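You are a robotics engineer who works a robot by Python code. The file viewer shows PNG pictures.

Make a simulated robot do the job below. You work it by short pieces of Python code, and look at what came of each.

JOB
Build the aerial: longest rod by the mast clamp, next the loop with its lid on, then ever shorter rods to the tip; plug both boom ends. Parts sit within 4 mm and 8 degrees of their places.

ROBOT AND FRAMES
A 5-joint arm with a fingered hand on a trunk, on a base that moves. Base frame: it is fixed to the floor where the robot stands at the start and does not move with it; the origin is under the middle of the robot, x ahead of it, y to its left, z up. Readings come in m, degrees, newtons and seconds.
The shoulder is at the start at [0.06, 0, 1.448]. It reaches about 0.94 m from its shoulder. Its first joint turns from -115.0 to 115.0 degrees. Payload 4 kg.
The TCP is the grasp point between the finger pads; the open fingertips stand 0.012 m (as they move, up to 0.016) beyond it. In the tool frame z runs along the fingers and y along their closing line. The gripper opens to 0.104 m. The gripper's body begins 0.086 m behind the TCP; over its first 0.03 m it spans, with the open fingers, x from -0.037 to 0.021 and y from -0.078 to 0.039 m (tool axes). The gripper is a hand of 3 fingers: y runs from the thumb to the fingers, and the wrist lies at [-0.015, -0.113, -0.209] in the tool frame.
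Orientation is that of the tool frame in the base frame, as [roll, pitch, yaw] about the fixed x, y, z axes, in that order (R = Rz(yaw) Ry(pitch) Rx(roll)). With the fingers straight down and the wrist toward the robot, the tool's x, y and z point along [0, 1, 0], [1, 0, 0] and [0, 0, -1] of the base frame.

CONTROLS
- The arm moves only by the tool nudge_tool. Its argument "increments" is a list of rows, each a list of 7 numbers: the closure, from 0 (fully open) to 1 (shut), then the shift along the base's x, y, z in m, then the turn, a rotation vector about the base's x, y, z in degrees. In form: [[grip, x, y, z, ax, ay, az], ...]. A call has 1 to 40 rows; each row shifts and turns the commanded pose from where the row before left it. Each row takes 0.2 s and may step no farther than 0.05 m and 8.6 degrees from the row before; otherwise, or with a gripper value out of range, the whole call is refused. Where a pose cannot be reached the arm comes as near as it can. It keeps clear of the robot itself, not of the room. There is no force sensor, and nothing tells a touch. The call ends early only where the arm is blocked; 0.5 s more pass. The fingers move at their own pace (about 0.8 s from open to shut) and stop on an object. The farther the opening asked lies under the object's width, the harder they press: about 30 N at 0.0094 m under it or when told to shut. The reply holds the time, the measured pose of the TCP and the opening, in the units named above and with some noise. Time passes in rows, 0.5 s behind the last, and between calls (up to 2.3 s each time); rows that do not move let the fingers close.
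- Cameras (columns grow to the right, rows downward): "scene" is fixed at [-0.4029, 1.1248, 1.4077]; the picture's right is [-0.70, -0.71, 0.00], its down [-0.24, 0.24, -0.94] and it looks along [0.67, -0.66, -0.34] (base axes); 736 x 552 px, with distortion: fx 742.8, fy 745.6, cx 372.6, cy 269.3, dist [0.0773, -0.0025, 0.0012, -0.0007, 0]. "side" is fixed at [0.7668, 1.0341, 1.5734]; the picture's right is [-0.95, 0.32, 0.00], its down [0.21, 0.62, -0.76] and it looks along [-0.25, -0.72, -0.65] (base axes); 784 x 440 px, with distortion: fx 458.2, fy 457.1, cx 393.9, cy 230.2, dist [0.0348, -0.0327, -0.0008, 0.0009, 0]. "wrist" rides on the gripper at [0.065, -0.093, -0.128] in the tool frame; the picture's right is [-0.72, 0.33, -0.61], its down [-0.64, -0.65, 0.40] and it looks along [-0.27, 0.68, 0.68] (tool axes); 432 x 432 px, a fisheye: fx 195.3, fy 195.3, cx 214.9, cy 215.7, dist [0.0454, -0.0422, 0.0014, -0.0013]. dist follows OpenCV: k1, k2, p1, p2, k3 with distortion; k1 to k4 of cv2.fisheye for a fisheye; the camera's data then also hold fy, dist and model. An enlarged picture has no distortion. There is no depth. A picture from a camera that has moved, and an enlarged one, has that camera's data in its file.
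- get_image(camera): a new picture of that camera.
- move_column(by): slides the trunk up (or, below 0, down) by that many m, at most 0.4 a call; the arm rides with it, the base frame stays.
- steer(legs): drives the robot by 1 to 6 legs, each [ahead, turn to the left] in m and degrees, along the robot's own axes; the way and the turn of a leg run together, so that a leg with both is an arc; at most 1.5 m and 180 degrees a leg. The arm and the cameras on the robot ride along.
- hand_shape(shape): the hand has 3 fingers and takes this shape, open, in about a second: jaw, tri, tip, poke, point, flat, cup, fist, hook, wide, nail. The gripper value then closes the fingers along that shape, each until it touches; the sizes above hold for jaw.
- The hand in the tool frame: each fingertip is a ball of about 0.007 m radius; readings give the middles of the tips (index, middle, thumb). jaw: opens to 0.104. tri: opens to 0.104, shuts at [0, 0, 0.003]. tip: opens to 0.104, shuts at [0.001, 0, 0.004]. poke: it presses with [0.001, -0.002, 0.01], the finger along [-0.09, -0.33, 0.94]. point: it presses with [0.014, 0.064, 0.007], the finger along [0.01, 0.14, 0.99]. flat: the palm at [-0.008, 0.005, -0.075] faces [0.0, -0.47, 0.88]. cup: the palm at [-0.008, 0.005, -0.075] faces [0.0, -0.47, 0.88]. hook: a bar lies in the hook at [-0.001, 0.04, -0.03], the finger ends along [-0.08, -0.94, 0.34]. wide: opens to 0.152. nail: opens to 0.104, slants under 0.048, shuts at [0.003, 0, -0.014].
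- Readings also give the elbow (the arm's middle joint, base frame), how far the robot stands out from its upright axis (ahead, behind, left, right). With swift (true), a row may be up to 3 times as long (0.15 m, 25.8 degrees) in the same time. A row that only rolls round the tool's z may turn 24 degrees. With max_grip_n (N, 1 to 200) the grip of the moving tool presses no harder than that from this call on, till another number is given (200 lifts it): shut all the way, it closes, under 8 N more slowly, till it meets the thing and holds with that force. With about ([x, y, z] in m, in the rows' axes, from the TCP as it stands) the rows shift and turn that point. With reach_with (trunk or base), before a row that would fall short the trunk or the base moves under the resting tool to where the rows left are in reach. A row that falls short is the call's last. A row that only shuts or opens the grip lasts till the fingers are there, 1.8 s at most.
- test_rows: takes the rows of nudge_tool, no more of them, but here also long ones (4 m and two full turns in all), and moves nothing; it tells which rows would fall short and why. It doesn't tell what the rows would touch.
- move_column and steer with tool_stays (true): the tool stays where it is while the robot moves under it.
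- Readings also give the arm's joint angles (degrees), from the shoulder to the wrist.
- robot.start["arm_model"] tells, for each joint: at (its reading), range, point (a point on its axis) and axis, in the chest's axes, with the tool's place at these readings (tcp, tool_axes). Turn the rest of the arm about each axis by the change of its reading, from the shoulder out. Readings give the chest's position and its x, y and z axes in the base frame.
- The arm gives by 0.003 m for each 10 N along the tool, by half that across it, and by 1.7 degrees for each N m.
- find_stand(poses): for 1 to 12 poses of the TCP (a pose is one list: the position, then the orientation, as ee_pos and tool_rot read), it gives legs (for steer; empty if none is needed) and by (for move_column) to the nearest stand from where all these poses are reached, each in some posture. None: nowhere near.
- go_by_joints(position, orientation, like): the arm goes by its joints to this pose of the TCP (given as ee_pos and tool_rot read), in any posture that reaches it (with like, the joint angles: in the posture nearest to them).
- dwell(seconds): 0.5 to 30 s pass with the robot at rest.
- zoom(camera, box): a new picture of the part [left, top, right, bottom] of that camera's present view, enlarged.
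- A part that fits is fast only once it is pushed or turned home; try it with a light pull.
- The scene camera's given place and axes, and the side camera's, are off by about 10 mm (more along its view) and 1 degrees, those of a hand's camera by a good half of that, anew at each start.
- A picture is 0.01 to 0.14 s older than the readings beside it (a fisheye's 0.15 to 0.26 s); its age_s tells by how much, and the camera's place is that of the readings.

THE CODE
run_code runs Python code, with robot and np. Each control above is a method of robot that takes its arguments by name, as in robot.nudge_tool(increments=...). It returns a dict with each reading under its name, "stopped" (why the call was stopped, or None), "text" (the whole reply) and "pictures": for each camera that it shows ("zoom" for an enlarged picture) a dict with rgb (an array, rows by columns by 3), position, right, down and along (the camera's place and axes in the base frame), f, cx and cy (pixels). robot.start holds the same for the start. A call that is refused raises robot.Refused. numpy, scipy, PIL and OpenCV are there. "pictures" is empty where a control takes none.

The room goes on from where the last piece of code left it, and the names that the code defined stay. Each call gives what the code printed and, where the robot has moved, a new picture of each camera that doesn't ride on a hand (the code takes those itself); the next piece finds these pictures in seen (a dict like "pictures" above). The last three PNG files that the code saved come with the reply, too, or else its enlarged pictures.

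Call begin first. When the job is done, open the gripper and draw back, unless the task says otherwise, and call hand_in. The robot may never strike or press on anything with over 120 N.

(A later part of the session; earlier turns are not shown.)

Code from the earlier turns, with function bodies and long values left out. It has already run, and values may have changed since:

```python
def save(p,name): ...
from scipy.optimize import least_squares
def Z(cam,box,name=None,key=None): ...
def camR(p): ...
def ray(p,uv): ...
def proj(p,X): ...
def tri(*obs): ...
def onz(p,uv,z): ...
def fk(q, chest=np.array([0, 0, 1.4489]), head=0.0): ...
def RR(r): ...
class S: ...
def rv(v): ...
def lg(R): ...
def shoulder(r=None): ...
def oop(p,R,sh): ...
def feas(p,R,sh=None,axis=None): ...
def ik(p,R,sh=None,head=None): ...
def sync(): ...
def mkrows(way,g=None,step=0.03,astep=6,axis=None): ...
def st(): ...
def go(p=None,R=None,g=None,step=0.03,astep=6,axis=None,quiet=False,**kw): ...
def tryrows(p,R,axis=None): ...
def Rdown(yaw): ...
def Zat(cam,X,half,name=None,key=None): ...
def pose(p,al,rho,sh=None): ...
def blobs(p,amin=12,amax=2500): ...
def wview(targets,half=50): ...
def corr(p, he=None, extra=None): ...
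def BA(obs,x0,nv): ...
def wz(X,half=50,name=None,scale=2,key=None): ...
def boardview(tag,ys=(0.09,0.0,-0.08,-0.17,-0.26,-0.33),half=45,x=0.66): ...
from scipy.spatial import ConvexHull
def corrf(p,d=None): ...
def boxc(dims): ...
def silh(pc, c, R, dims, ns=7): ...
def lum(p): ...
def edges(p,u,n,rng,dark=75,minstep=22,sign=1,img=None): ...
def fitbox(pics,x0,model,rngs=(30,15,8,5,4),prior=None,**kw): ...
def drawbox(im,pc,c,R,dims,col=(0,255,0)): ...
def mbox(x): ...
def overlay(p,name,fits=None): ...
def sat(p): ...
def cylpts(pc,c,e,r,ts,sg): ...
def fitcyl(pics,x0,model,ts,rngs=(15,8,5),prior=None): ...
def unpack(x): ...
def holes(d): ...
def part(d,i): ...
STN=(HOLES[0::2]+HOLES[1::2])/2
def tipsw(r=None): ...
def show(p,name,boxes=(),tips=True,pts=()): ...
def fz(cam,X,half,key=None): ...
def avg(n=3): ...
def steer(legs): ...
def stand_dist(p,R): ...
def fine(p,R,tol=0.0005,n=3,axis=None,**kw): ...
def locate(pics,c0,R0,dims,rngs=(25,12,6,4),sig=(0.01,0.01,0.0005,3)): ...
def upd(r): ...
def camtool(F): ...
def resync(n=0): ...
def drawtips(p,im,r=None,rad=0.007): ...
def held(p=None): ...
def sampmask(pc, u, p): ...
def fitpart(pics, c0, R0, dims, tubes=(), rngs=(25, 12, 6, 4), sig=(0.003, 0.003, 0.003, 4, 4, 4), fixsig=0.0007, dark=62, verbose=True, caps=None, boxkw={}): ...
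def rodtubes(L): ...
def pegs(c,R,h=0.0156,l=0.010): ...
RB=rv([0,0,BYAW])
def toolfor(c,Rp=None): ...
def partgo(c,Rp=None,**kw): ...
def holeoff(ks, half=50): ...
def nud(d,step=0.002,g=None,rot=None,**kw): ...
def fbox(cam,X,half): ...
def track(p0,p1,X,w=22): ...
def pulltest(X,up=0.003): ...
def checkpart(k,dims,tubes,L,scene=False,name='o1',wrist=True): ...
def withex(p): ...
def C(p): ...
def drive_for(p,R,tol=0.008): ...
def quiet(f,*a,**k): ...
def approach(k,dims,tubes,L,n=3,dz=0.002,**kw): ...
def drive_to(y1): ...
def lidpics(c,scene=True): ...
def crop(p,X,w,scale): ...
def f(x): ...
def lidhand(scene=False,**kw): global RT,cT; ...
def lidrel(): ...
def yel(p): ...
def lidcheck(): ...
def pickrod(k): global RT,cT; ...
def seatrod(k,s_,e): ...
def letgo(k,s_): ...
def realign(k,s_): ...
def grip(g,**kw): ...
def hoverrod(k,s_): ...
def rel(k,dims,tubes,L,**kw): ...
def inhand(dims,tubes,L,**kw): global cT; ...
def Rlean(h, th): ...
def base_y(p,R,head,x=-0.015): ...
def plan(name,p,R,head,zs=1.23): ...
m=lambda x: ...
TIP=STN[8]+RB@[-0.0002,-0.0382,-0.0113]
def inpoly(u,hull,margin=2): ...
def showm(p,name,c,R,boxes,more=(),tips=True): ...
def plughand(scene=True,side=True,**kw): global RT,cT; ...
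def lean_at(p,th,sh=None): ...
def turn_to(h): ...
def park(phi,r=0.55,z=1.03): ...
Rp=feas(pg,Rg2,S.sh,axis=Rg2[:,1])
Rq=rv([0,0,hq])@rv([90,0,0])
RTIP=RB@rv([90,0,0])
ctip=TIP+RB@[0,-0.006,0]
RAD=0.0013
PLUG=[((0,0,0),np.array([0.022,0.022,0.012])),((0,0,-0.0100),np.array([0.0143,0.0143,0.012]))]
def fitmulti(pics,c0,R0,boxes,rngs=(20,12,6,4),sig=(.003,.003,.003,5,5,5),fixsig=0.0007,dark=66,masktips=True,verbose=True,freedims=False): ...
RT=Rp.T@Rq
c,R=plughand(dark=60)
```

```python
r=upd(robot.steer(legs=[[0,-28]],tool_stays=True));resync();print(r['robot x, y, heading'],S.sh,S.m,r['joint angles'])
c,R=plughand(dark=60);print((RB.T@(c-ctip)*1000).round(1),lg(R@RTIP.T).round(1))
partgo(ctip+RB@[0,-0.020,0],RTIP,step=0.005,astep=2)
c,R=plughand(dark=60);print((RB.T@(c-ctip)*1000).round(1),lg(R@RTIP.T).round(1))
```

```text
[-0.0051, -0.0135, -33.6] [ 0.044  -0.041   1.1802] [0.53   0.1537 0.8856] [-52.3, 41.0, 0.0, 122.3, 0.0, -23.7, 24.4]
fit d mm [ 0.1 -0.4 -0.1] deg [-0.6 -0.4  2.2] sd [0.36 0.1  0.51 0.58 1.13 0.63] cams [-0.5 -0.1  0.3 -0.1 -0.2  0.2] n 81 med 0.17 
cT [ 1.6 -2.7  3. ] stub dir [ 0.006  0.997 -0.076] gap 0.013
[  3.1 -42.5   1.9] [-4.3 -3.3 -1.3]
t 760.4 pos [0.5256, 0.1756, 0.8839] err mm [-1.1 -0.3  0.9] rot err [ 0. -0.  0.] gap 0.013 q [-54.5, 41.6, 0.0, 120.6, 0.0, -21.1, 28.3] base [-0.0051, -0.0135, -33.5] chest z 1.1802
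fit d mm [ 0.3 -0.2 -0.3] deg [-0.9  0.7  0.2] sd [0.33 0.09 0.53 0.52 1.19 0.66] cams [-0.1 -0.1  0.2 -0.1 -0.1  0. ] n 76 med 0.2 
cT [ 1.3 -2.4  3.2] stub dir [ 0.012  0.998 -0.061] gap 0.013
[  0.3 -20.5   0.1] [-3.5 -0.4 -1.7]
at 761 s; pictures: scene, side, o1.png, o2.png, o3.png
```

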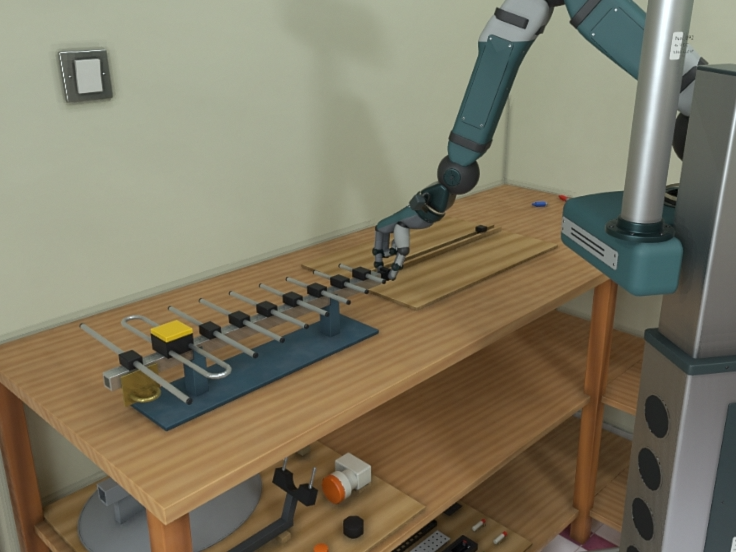

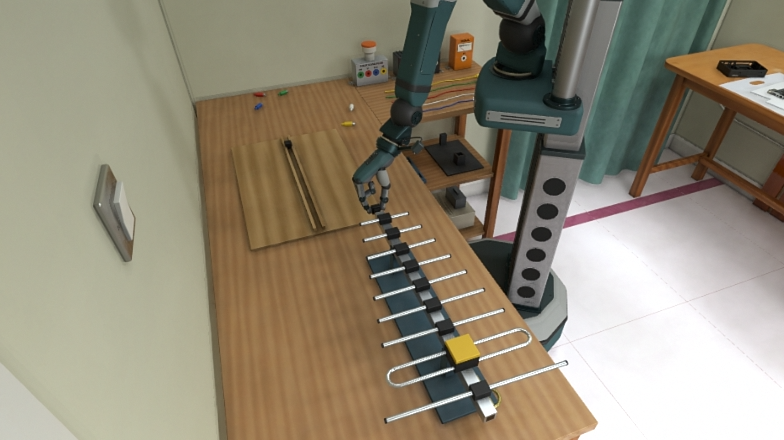

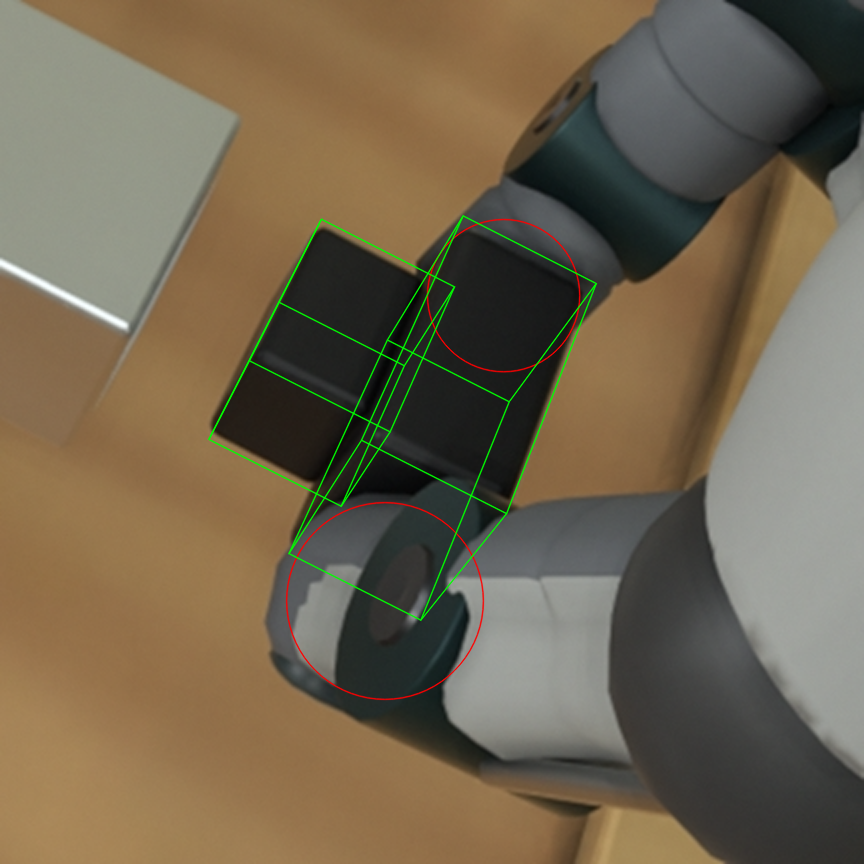

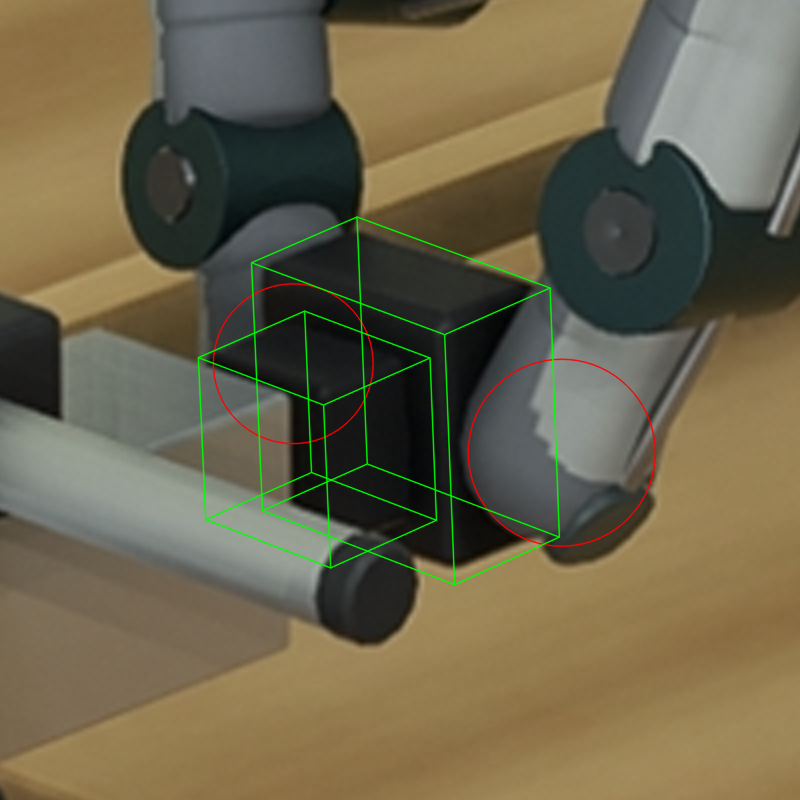

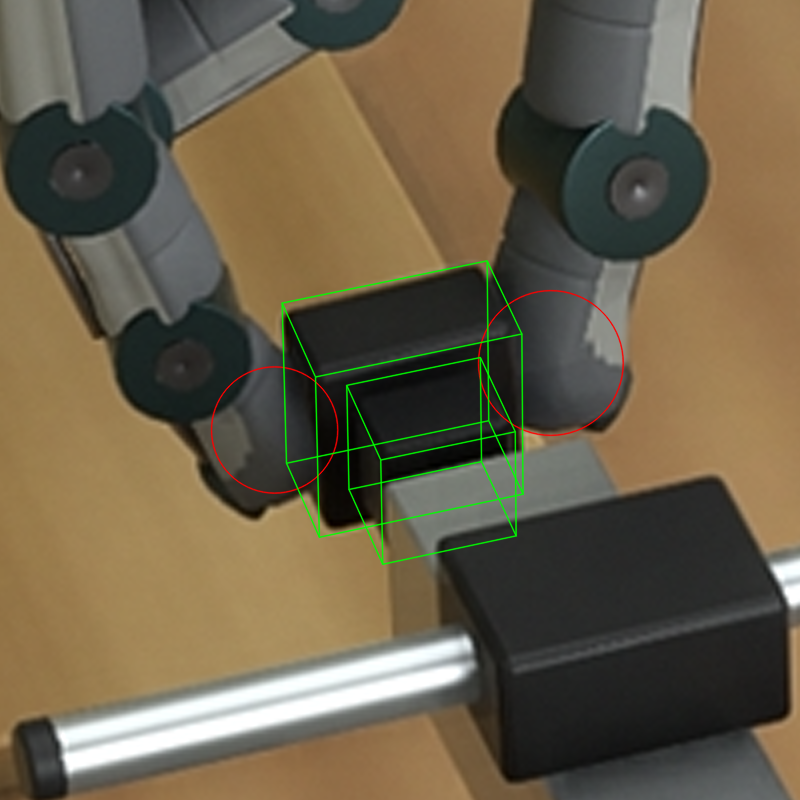

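```python
print(PLUG)
END=[((0,0.02,0),(0.022,0.04,0.022)),((0,0.005,0),(0.015,0.01,0.015))]
p=wz(TIP,40)
showm(p,'o1',TIP,RB,END)
showm(crop(S.ps[1],TIP,100,4),'o2',TIP,RB,END)
showm(crop(S.ps[2],TIP,100,4),'o3',TIP,RB,END)
```

```text
[((0, 0, 0), array([0.022, 0.022, 0.012])), ((0, 0, -0.01), array([0.0143, 0.0143, 0.012 ]))]
at 761 s; pictures: o1.png, o2.png, o3.png
```

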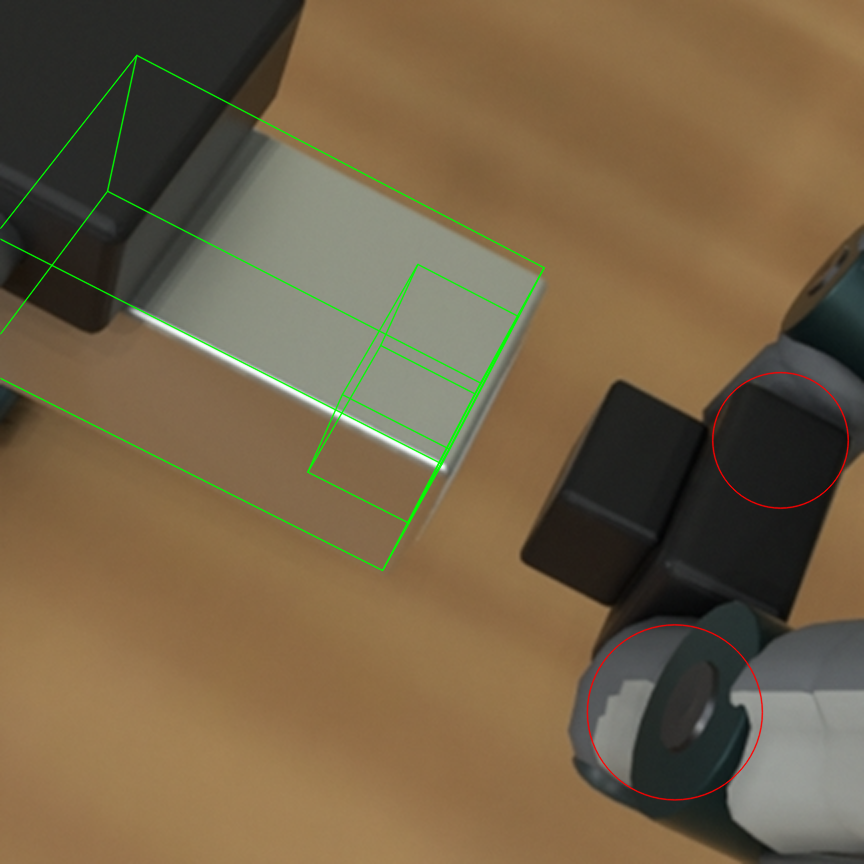

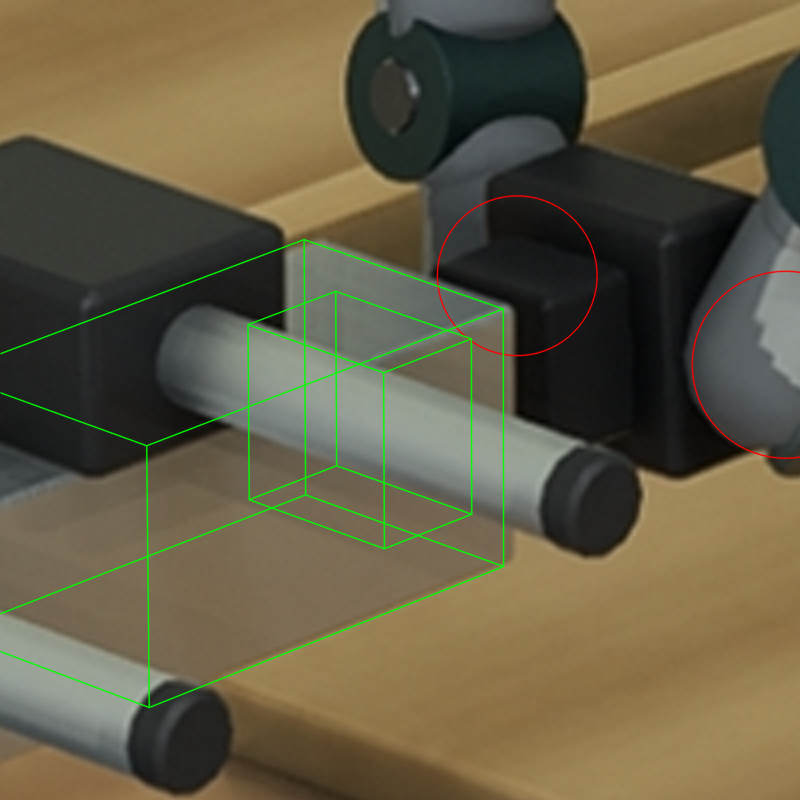

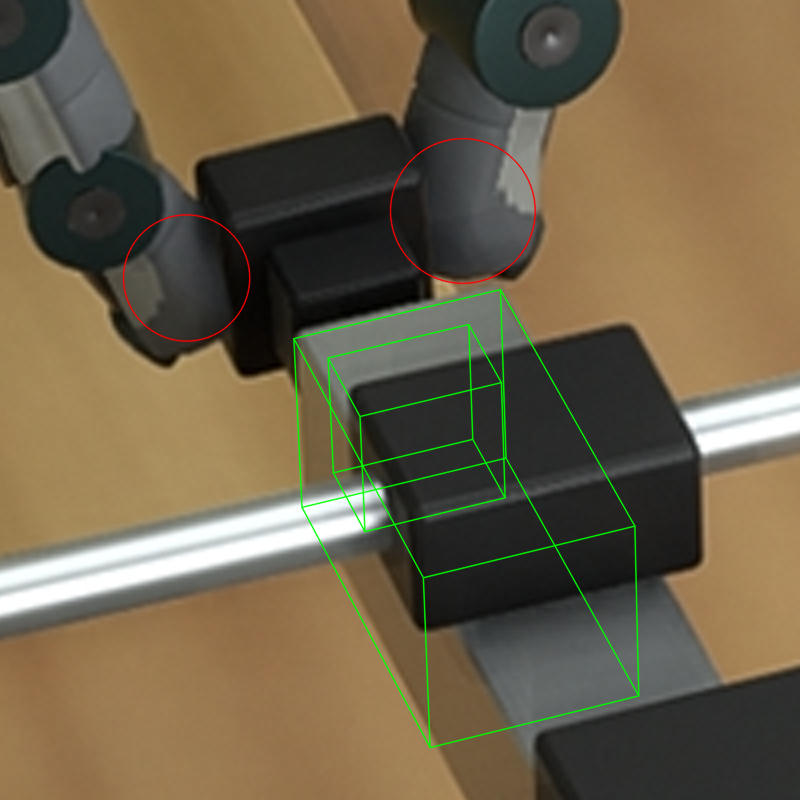

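```python
def rep(c,R,ct_=None,Rt_=None):
    ct_=ctip if ct_ is None else ct_;Rt_=RTIP if Rt_ is None else Rt_
    print('head',(RB.T@(c-ct_)*1000).round(1),'stub tip',(RB.T@(c-0.016*R[:,2]-(ct_-0.016*Rt_[:,2]))*1000).round(1),'rot',lg(R@Rt_.T).round(1))
nud(RB@[-0.0006,0.004,0.0009],step=0.002)
c,R=plughand(dark=60);rep(c,R)
nud(RB@[0,0.0035,0],step=0.002)
c,R=plughand(dark=60,rngs=(8,6,4));rep(c,R)
```

```text
fit d mm [-0.2  0.5  0.1] deg [ 0.8 -0.6 -1.4] sd [0.34 0.08 0.54 0.49 1.22 0.61] cams [ 0.  -0.2  0.3  0.1 -0.1  0.3] n 74 med 0.18 
cT [ 1.8 -2.6  3.2] stub dir [ 0.035  0.998 -0.046] gap 0.0133
head [ -0.9 -15.8   1.4] stub tip [ -0.  -15.8   0.6] rot [-2.6 -0.8 -3. ]
fit d mm [ 0.3 -0.1 -0.4] deg [0.3 0.9 0.5] sd [0.33 0.08 0.53 0.49 1.22 0.62] cams [-0.3  0.1  0.   0.1  0.1 -0. ] n 73 med 0.13 
cT [ 1.5 -2.3  3.5] stub dir [ 0.024  0.999 -0.039] gap 0.0133
head [  0.  -13.7   0.6] stub tip [  0.7 -13.7  -0. ] rot [-2.3  0.1 -2.4]
at 764 s; pictures: scene, side, o1.png, o2.png, o3.png
```

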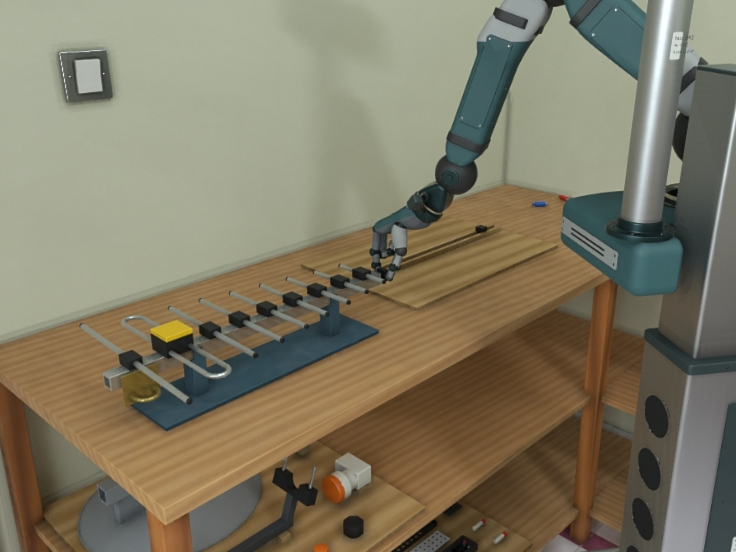

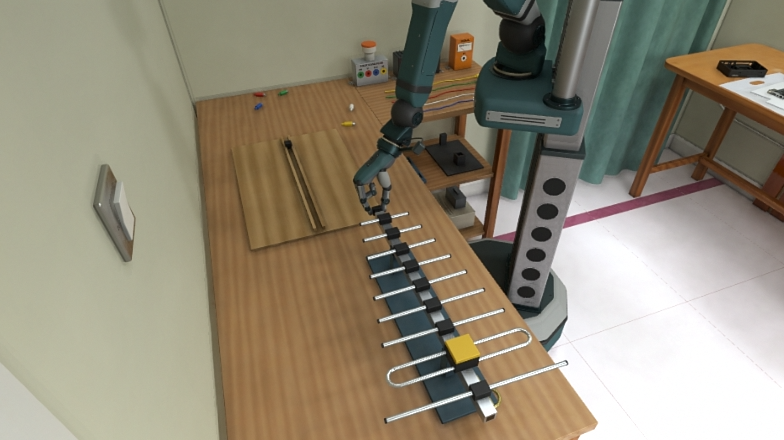

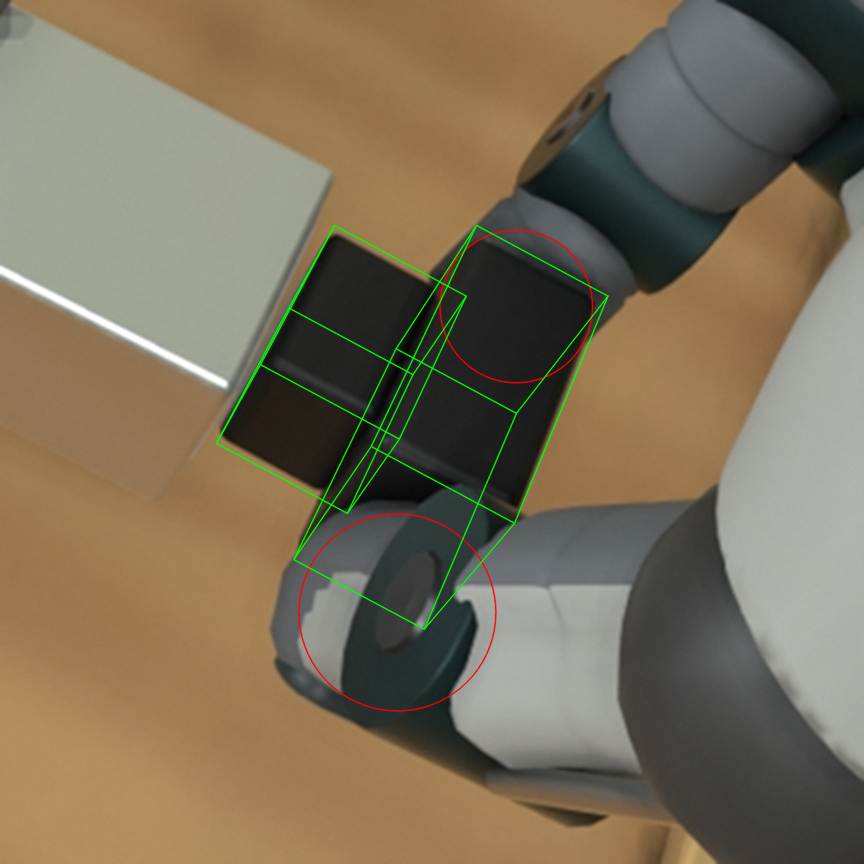

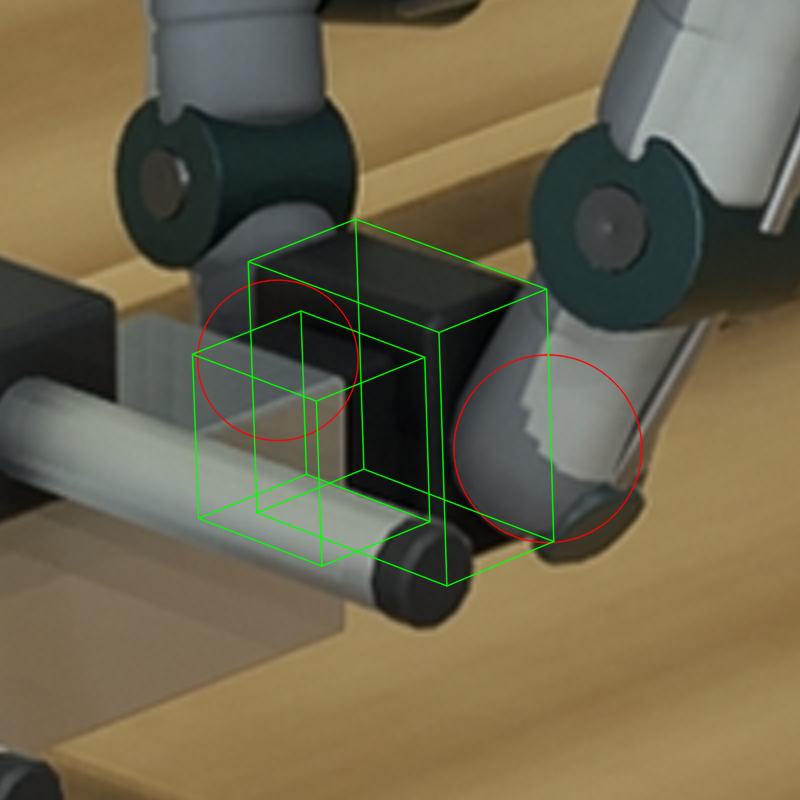

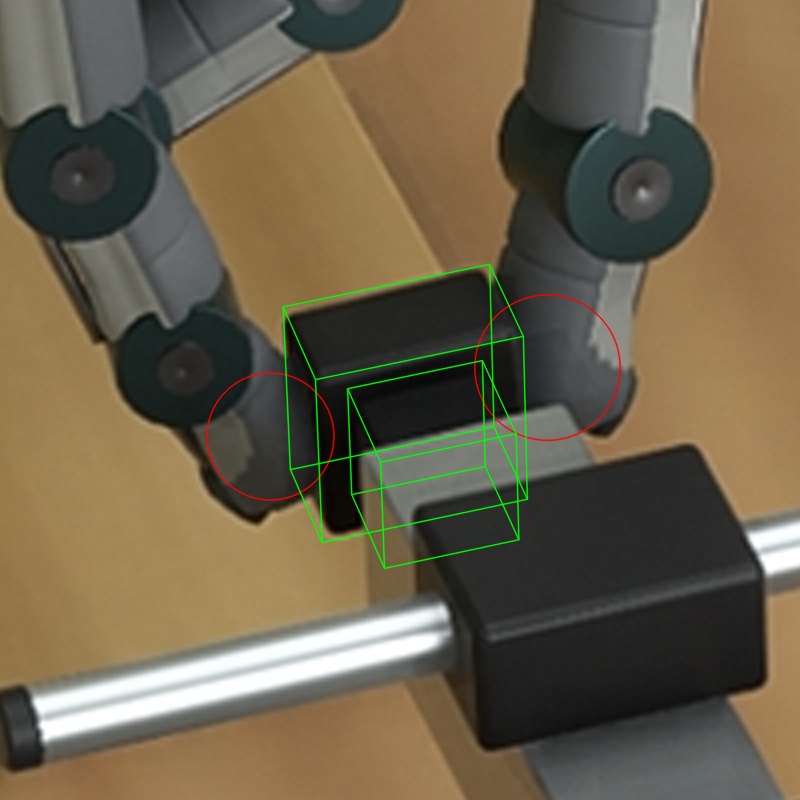

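```python
nud(RB@[-0.0004,0.006,0],step=0.001)
c,R=plughand(dark=60,rngs=(8,6,4));rep(c,R)
save(S.ps[0],'o1.png')
```

```text
fit d mm [-0.3  0.2  0.5] deg [ 0.5 -1.5  1.4] sd [0.42 0.48 0.57 2.96 1.47 0.93] cams [-0.3 -0.1  0.3 -0.3 -0.2 -0.3] n 46 med 0.13 
cT [ 1.9 -2.6  3.1] stub dir [-0.003  1.    -0.025] gap 0.0132
head [-0.6 -6.6  0.8] stub tip [-0.4 -6.6  0.4] rot [-1.4 -1.1 -0.8]
at 766 s; pictures: scene, side, o2.png, o3.png, o1.png
```

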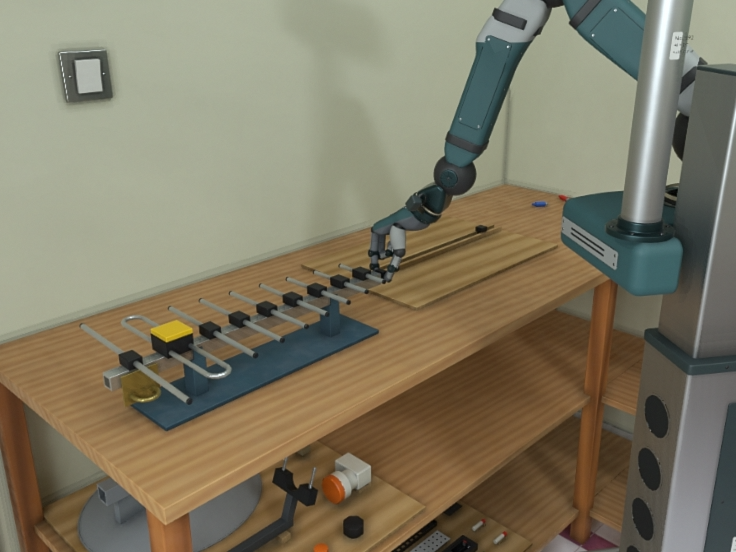

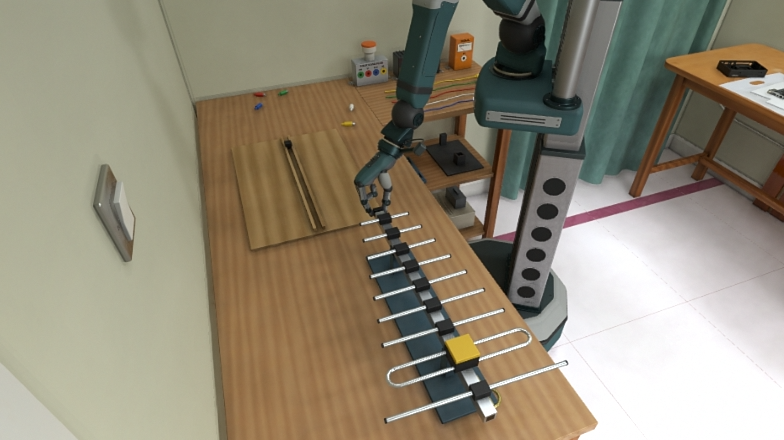

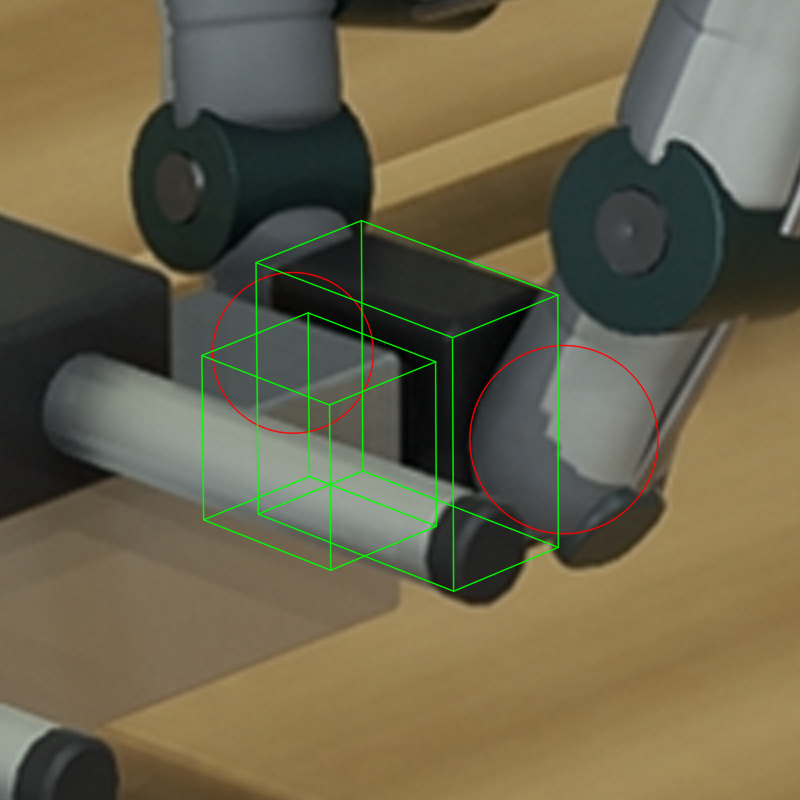

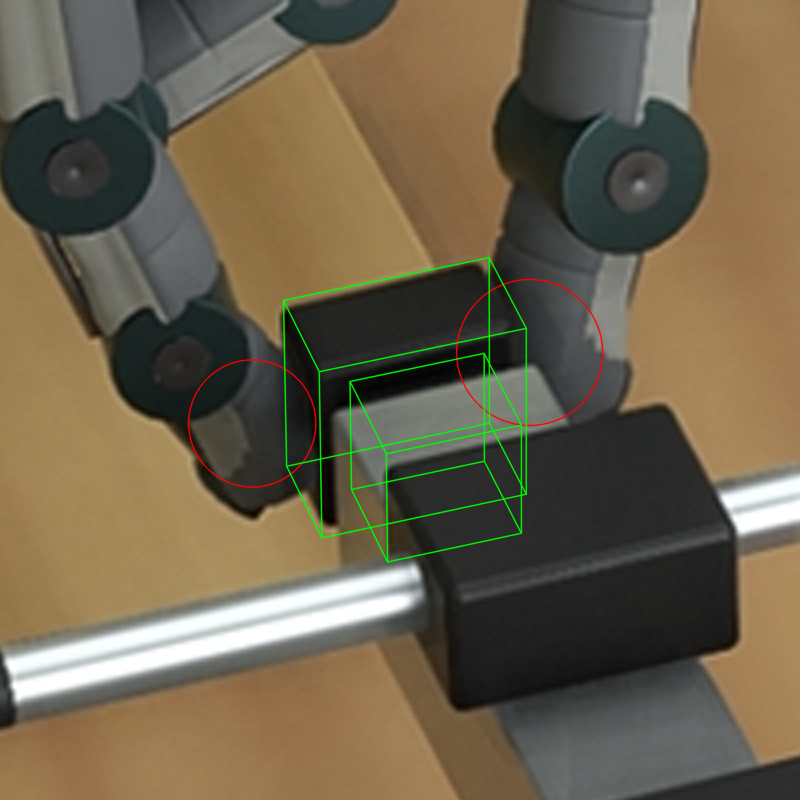

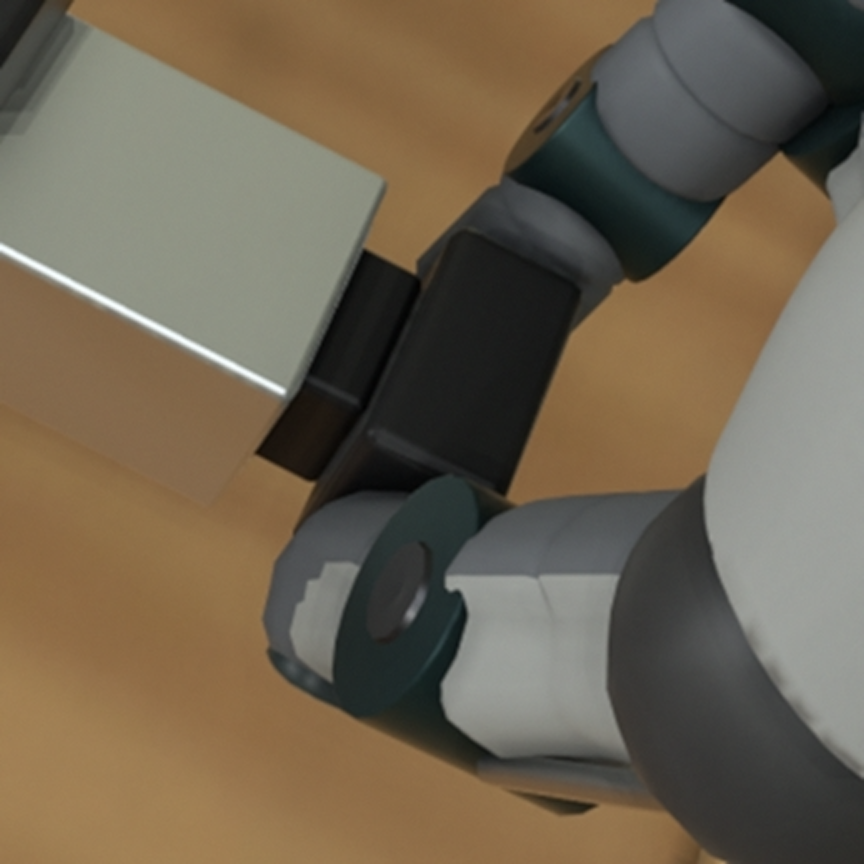

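```python
pa=S.ps[0];fa=S.ps[1];m0=S.m.copy()
nud(RB@[0,0.0065,0],step=0.001)
pc_=S.p.copy();r=S.r;print(np.array(r['ee_pos'])-m0,r['finger_gap'],r['fingertips'])
p=wz(ctip,36,'o1');save(crop(fz('scene',ctip,62),ctip,100,4),'o2.png');save(crop(fz('side',ctip,66),ctip,100,4),'o3.png')
```

```text
[-0.0005  0.0058 -0.0005] 0.0132 [[0.0003, 0.0118, 0.0037], [-0.0088, -0.0019, -0.0586], [-0.0007, -0.0182, 0.0037]]
at 767 s; pictures: scene, side, o1.png, o2.png, o3.png
```

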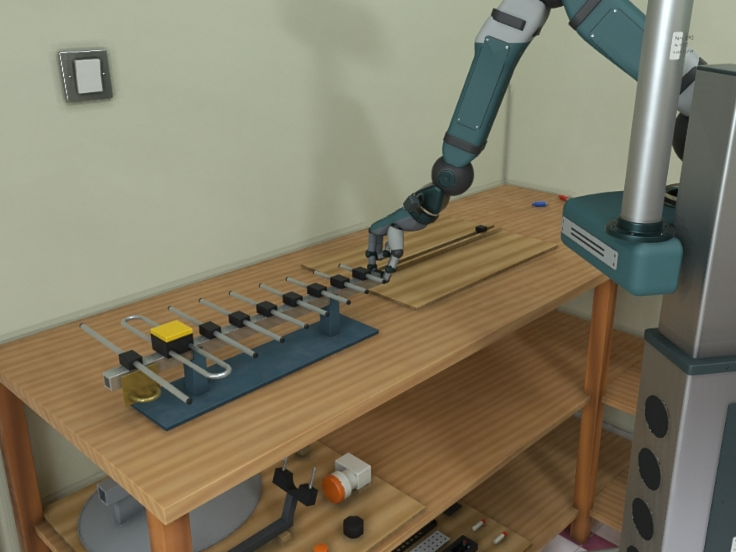

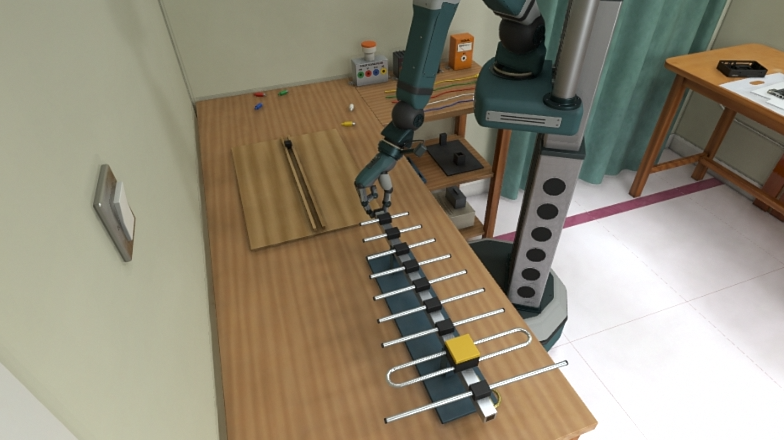

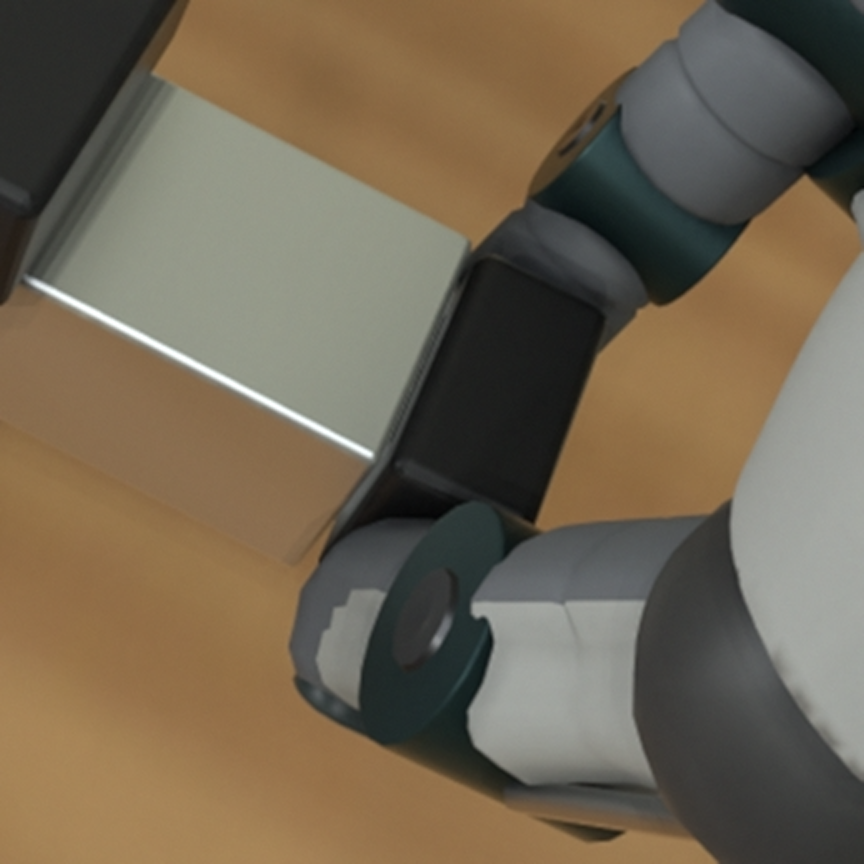

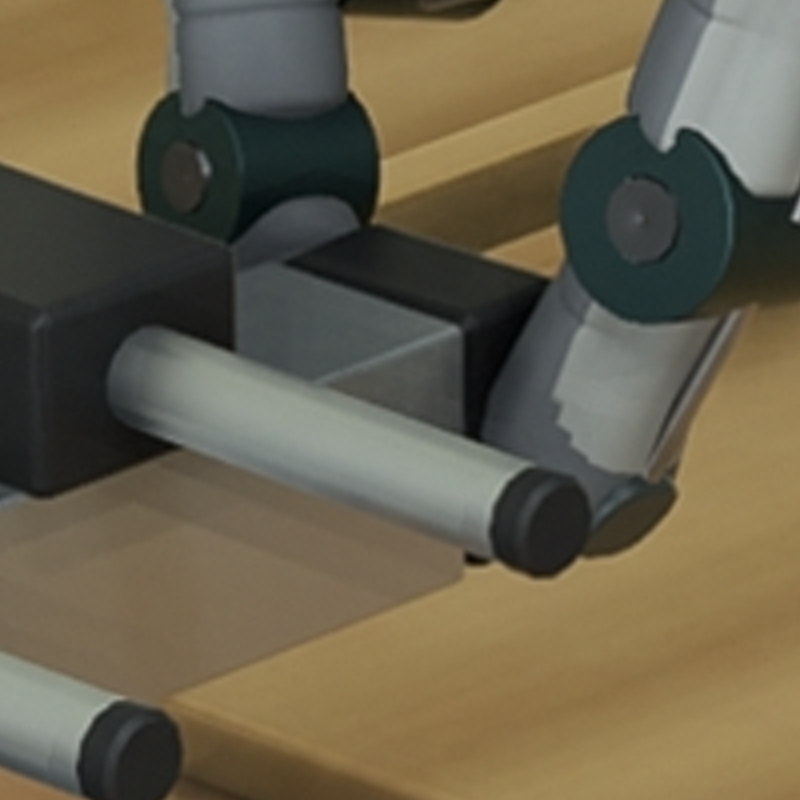

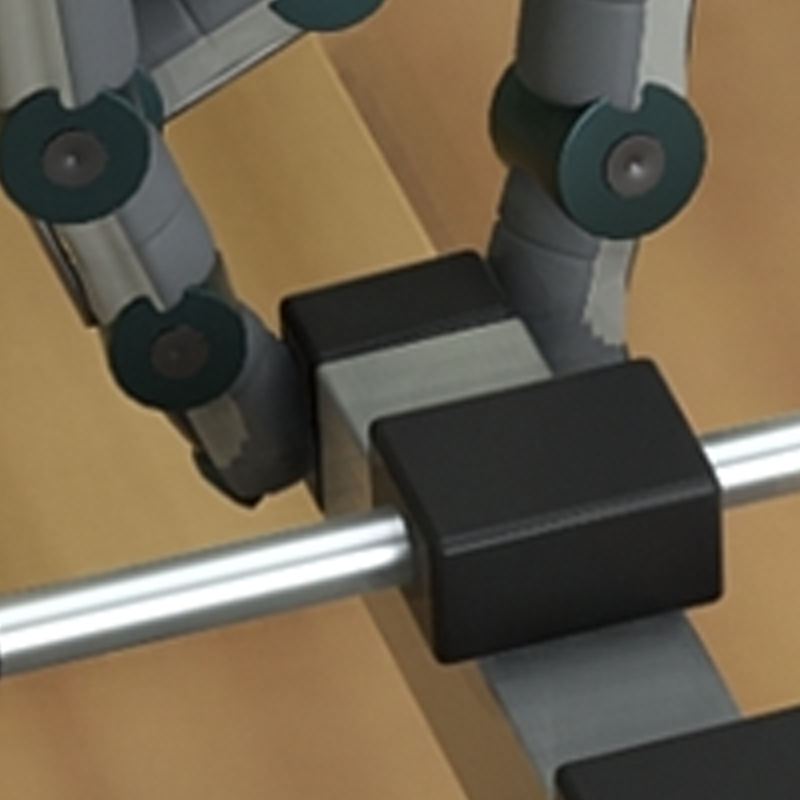

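```python
def sc(X=None): return fz('scene',ctip if X is None else X,62)
f0=sc();XB=STN[8]+[0,0,0.0];print(STN[8])
m0=np.array(S.r['ee_pos']);w0=wz(ctip,36)
for i in range(4):
    r=nud(RB@[0,0.001,0],step=0.001);f1=sc();w1=wz(ctip,36)
    print(i+1,'tcp',((np.array(r['ee_pos'])-m0)*1000).round(1),r['finger_gap'],r['fingertips'][0],r['fingertips'][2],'block',track(f0,f1,np.r_[STN[8][:2],0.905],30)[0],'plug',track(f0,f1,ctip+[0,-0.003,0.011],14)[0])
save(w1,'o1.png');save(crop(f1,ctip,100,4),'o2.png')
```

```text
[0.523  0.2426 0.8921]
1 tcp [ 0.   0.5 -0.2] 0.0132 [0.0003, 0.0118, 0.0037] [-0.0005, -0.018, 0.003] block [-0.2 -0.1] plug [-1.3  0.2]
2 tcp [0.1 1.6 0.4] 0.0132 [0.0003, 0.0118, 0.0037] [-0.0005, -0.018, 0.003] block [-0.2 -0.1] plug [-1.3  0.2]
3 tcp [0.  2.  0.3] 0.0132 [0.0003, 0.0118, 0.0037] [-0.0005, -0.018, 0.003] block [-0.3 -0.1] plug [-2.4 -0.3]
4 tcp [-0.4  2.5 -0.2] 0.0132 [0.0003, 0.0118, 0.0037] [-0.0005, -0.018, 0.003] block [-0.6 -0.2] plug [-2.7 -0.3]
at 769 s; pictures: scene, side, o1.png, o2.png
```

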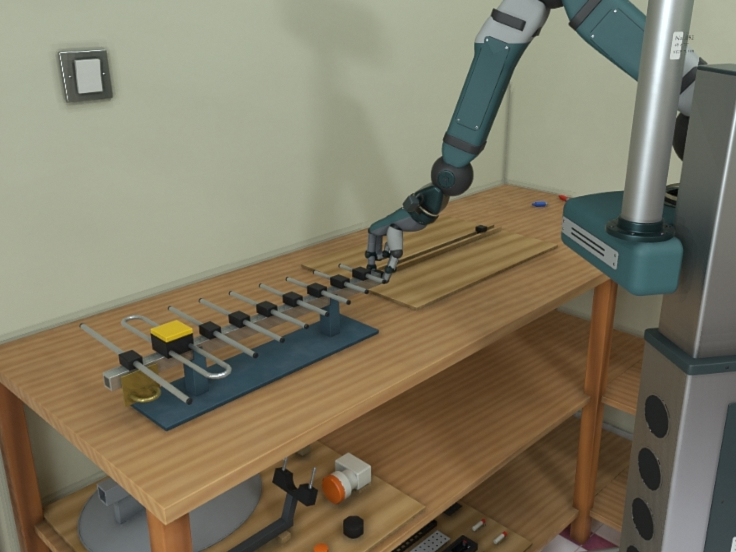

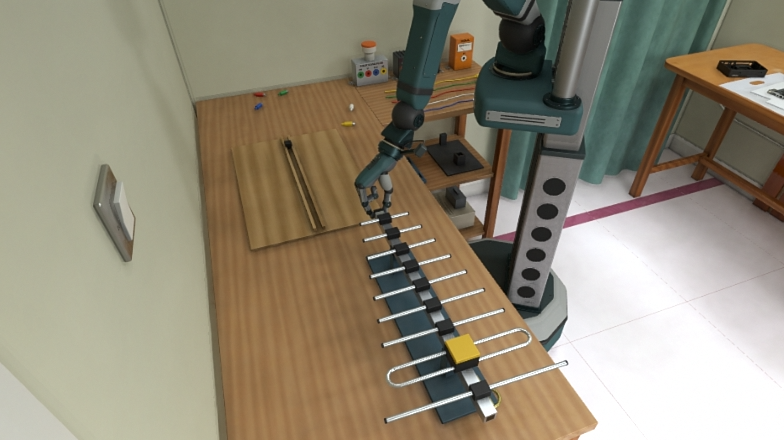

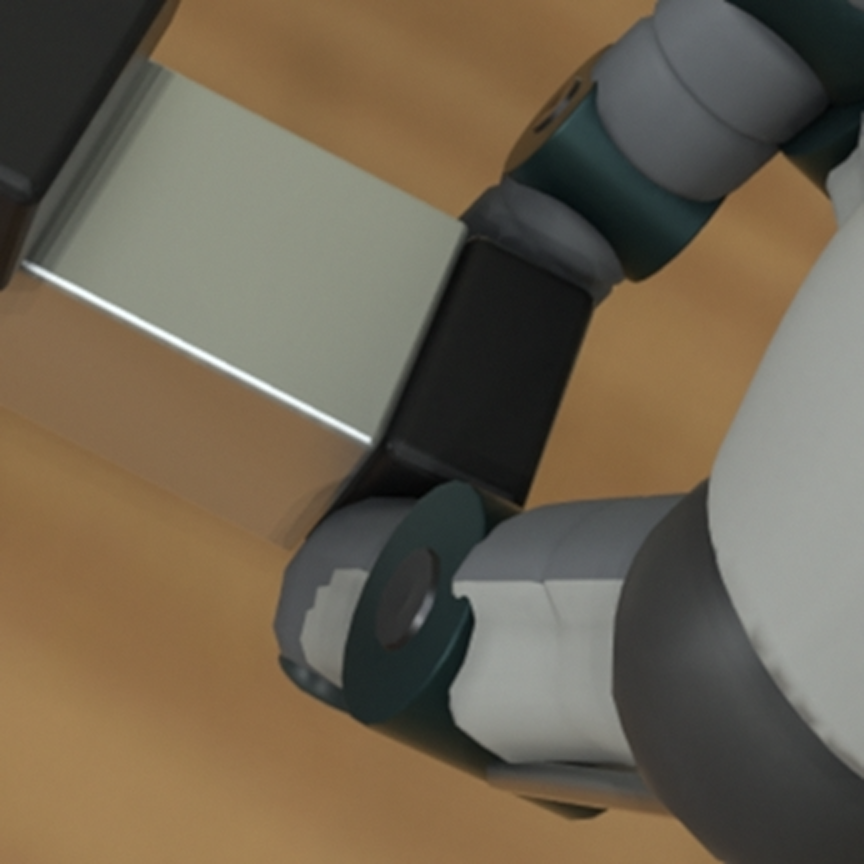

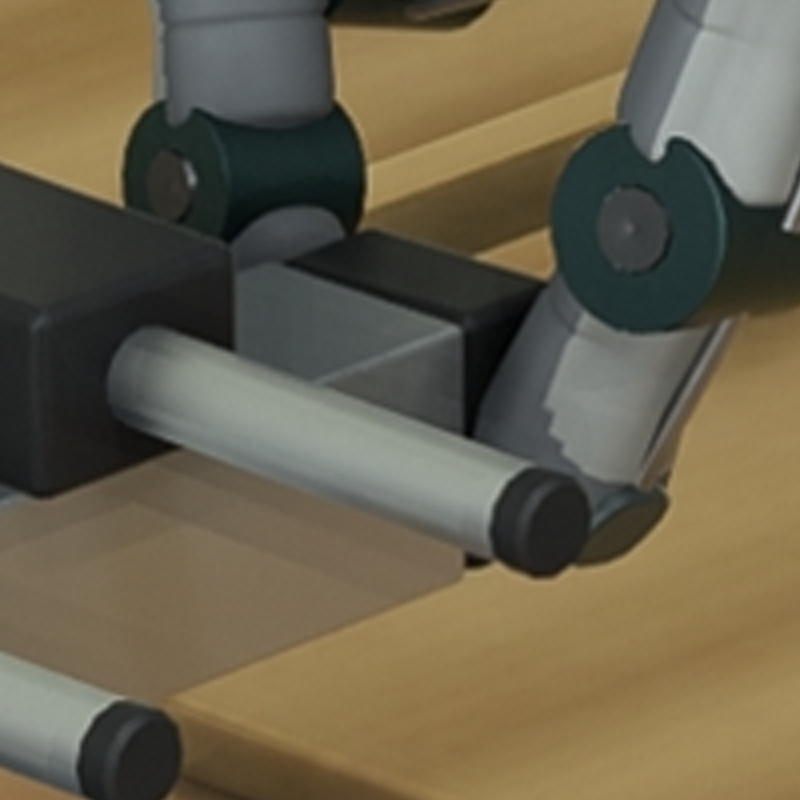

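```python
for i in range(2):
    r=nud(RB@[0,0.001,0],step=0.001);f1=sc();w1=wz(ctip,36)
    print(i+5,'tcp',((np.array(r['ee_pos'])-m0)*1000).round(1),r['finger_gap'],'block',track(f0,f1,np.r_[STN[8][:2],0.905],30)[0],'plug',track(f0,f1,ctip+[0,-0.003,0.011],14)[0])
save(w1,'o1.png');fh=f1
for i in range(5):
    r=nud(RB@[0,-0.001,0],step=0.001);f1=sc();w1=wz(ctip,36)
    print(5-i,'tcp',((np.array(r['ee_pos'])-m0)*1000).round(1),r['finger_gap'],'block',track(fh,f1,np.r_[STN[8][:2],0.905],30)[0],'plug',track(fh,f1,ctip+[0,-0.003,0.011],14)[0])
save(w1,'o2.png');save(crop(f1,ctip,100,4),'o3.png')
```

```text
5 tcp [0.3 2.4 0.8] 0.0131 block [-1.3 -0.2] plug [-0.6  0.4]
6 tcp [0.2 2.5 0.9] 0.0129 block [-1.3 -0.2] plug [-0.6  0.4]
5 tcp [0.2 2.6 0.9] 0.0129 block [-0.4 -0.1] plug [-0.4 -0.2]
4 tcp [0.2 2.3 0.9] 0.0129 block [-0.1 -0.1] plug [-0.4 -0.2]
3 tcp [0.1 2.2 0.8] 0.0134 block [-0.2 -0.1] plug [-0.4 -0.2]
2 tcp [0.1 1.3 0.8] 0.0134 block [0.7 0.2] plug [-0.4 -0.2]
1 tcp [0.  0.8 0.8] 0.0135 block [1.6 0.3] plug [-0.4 -0.2]
at 772 s; pictures: scene, side, o1.png, o2.png, o3.png
```

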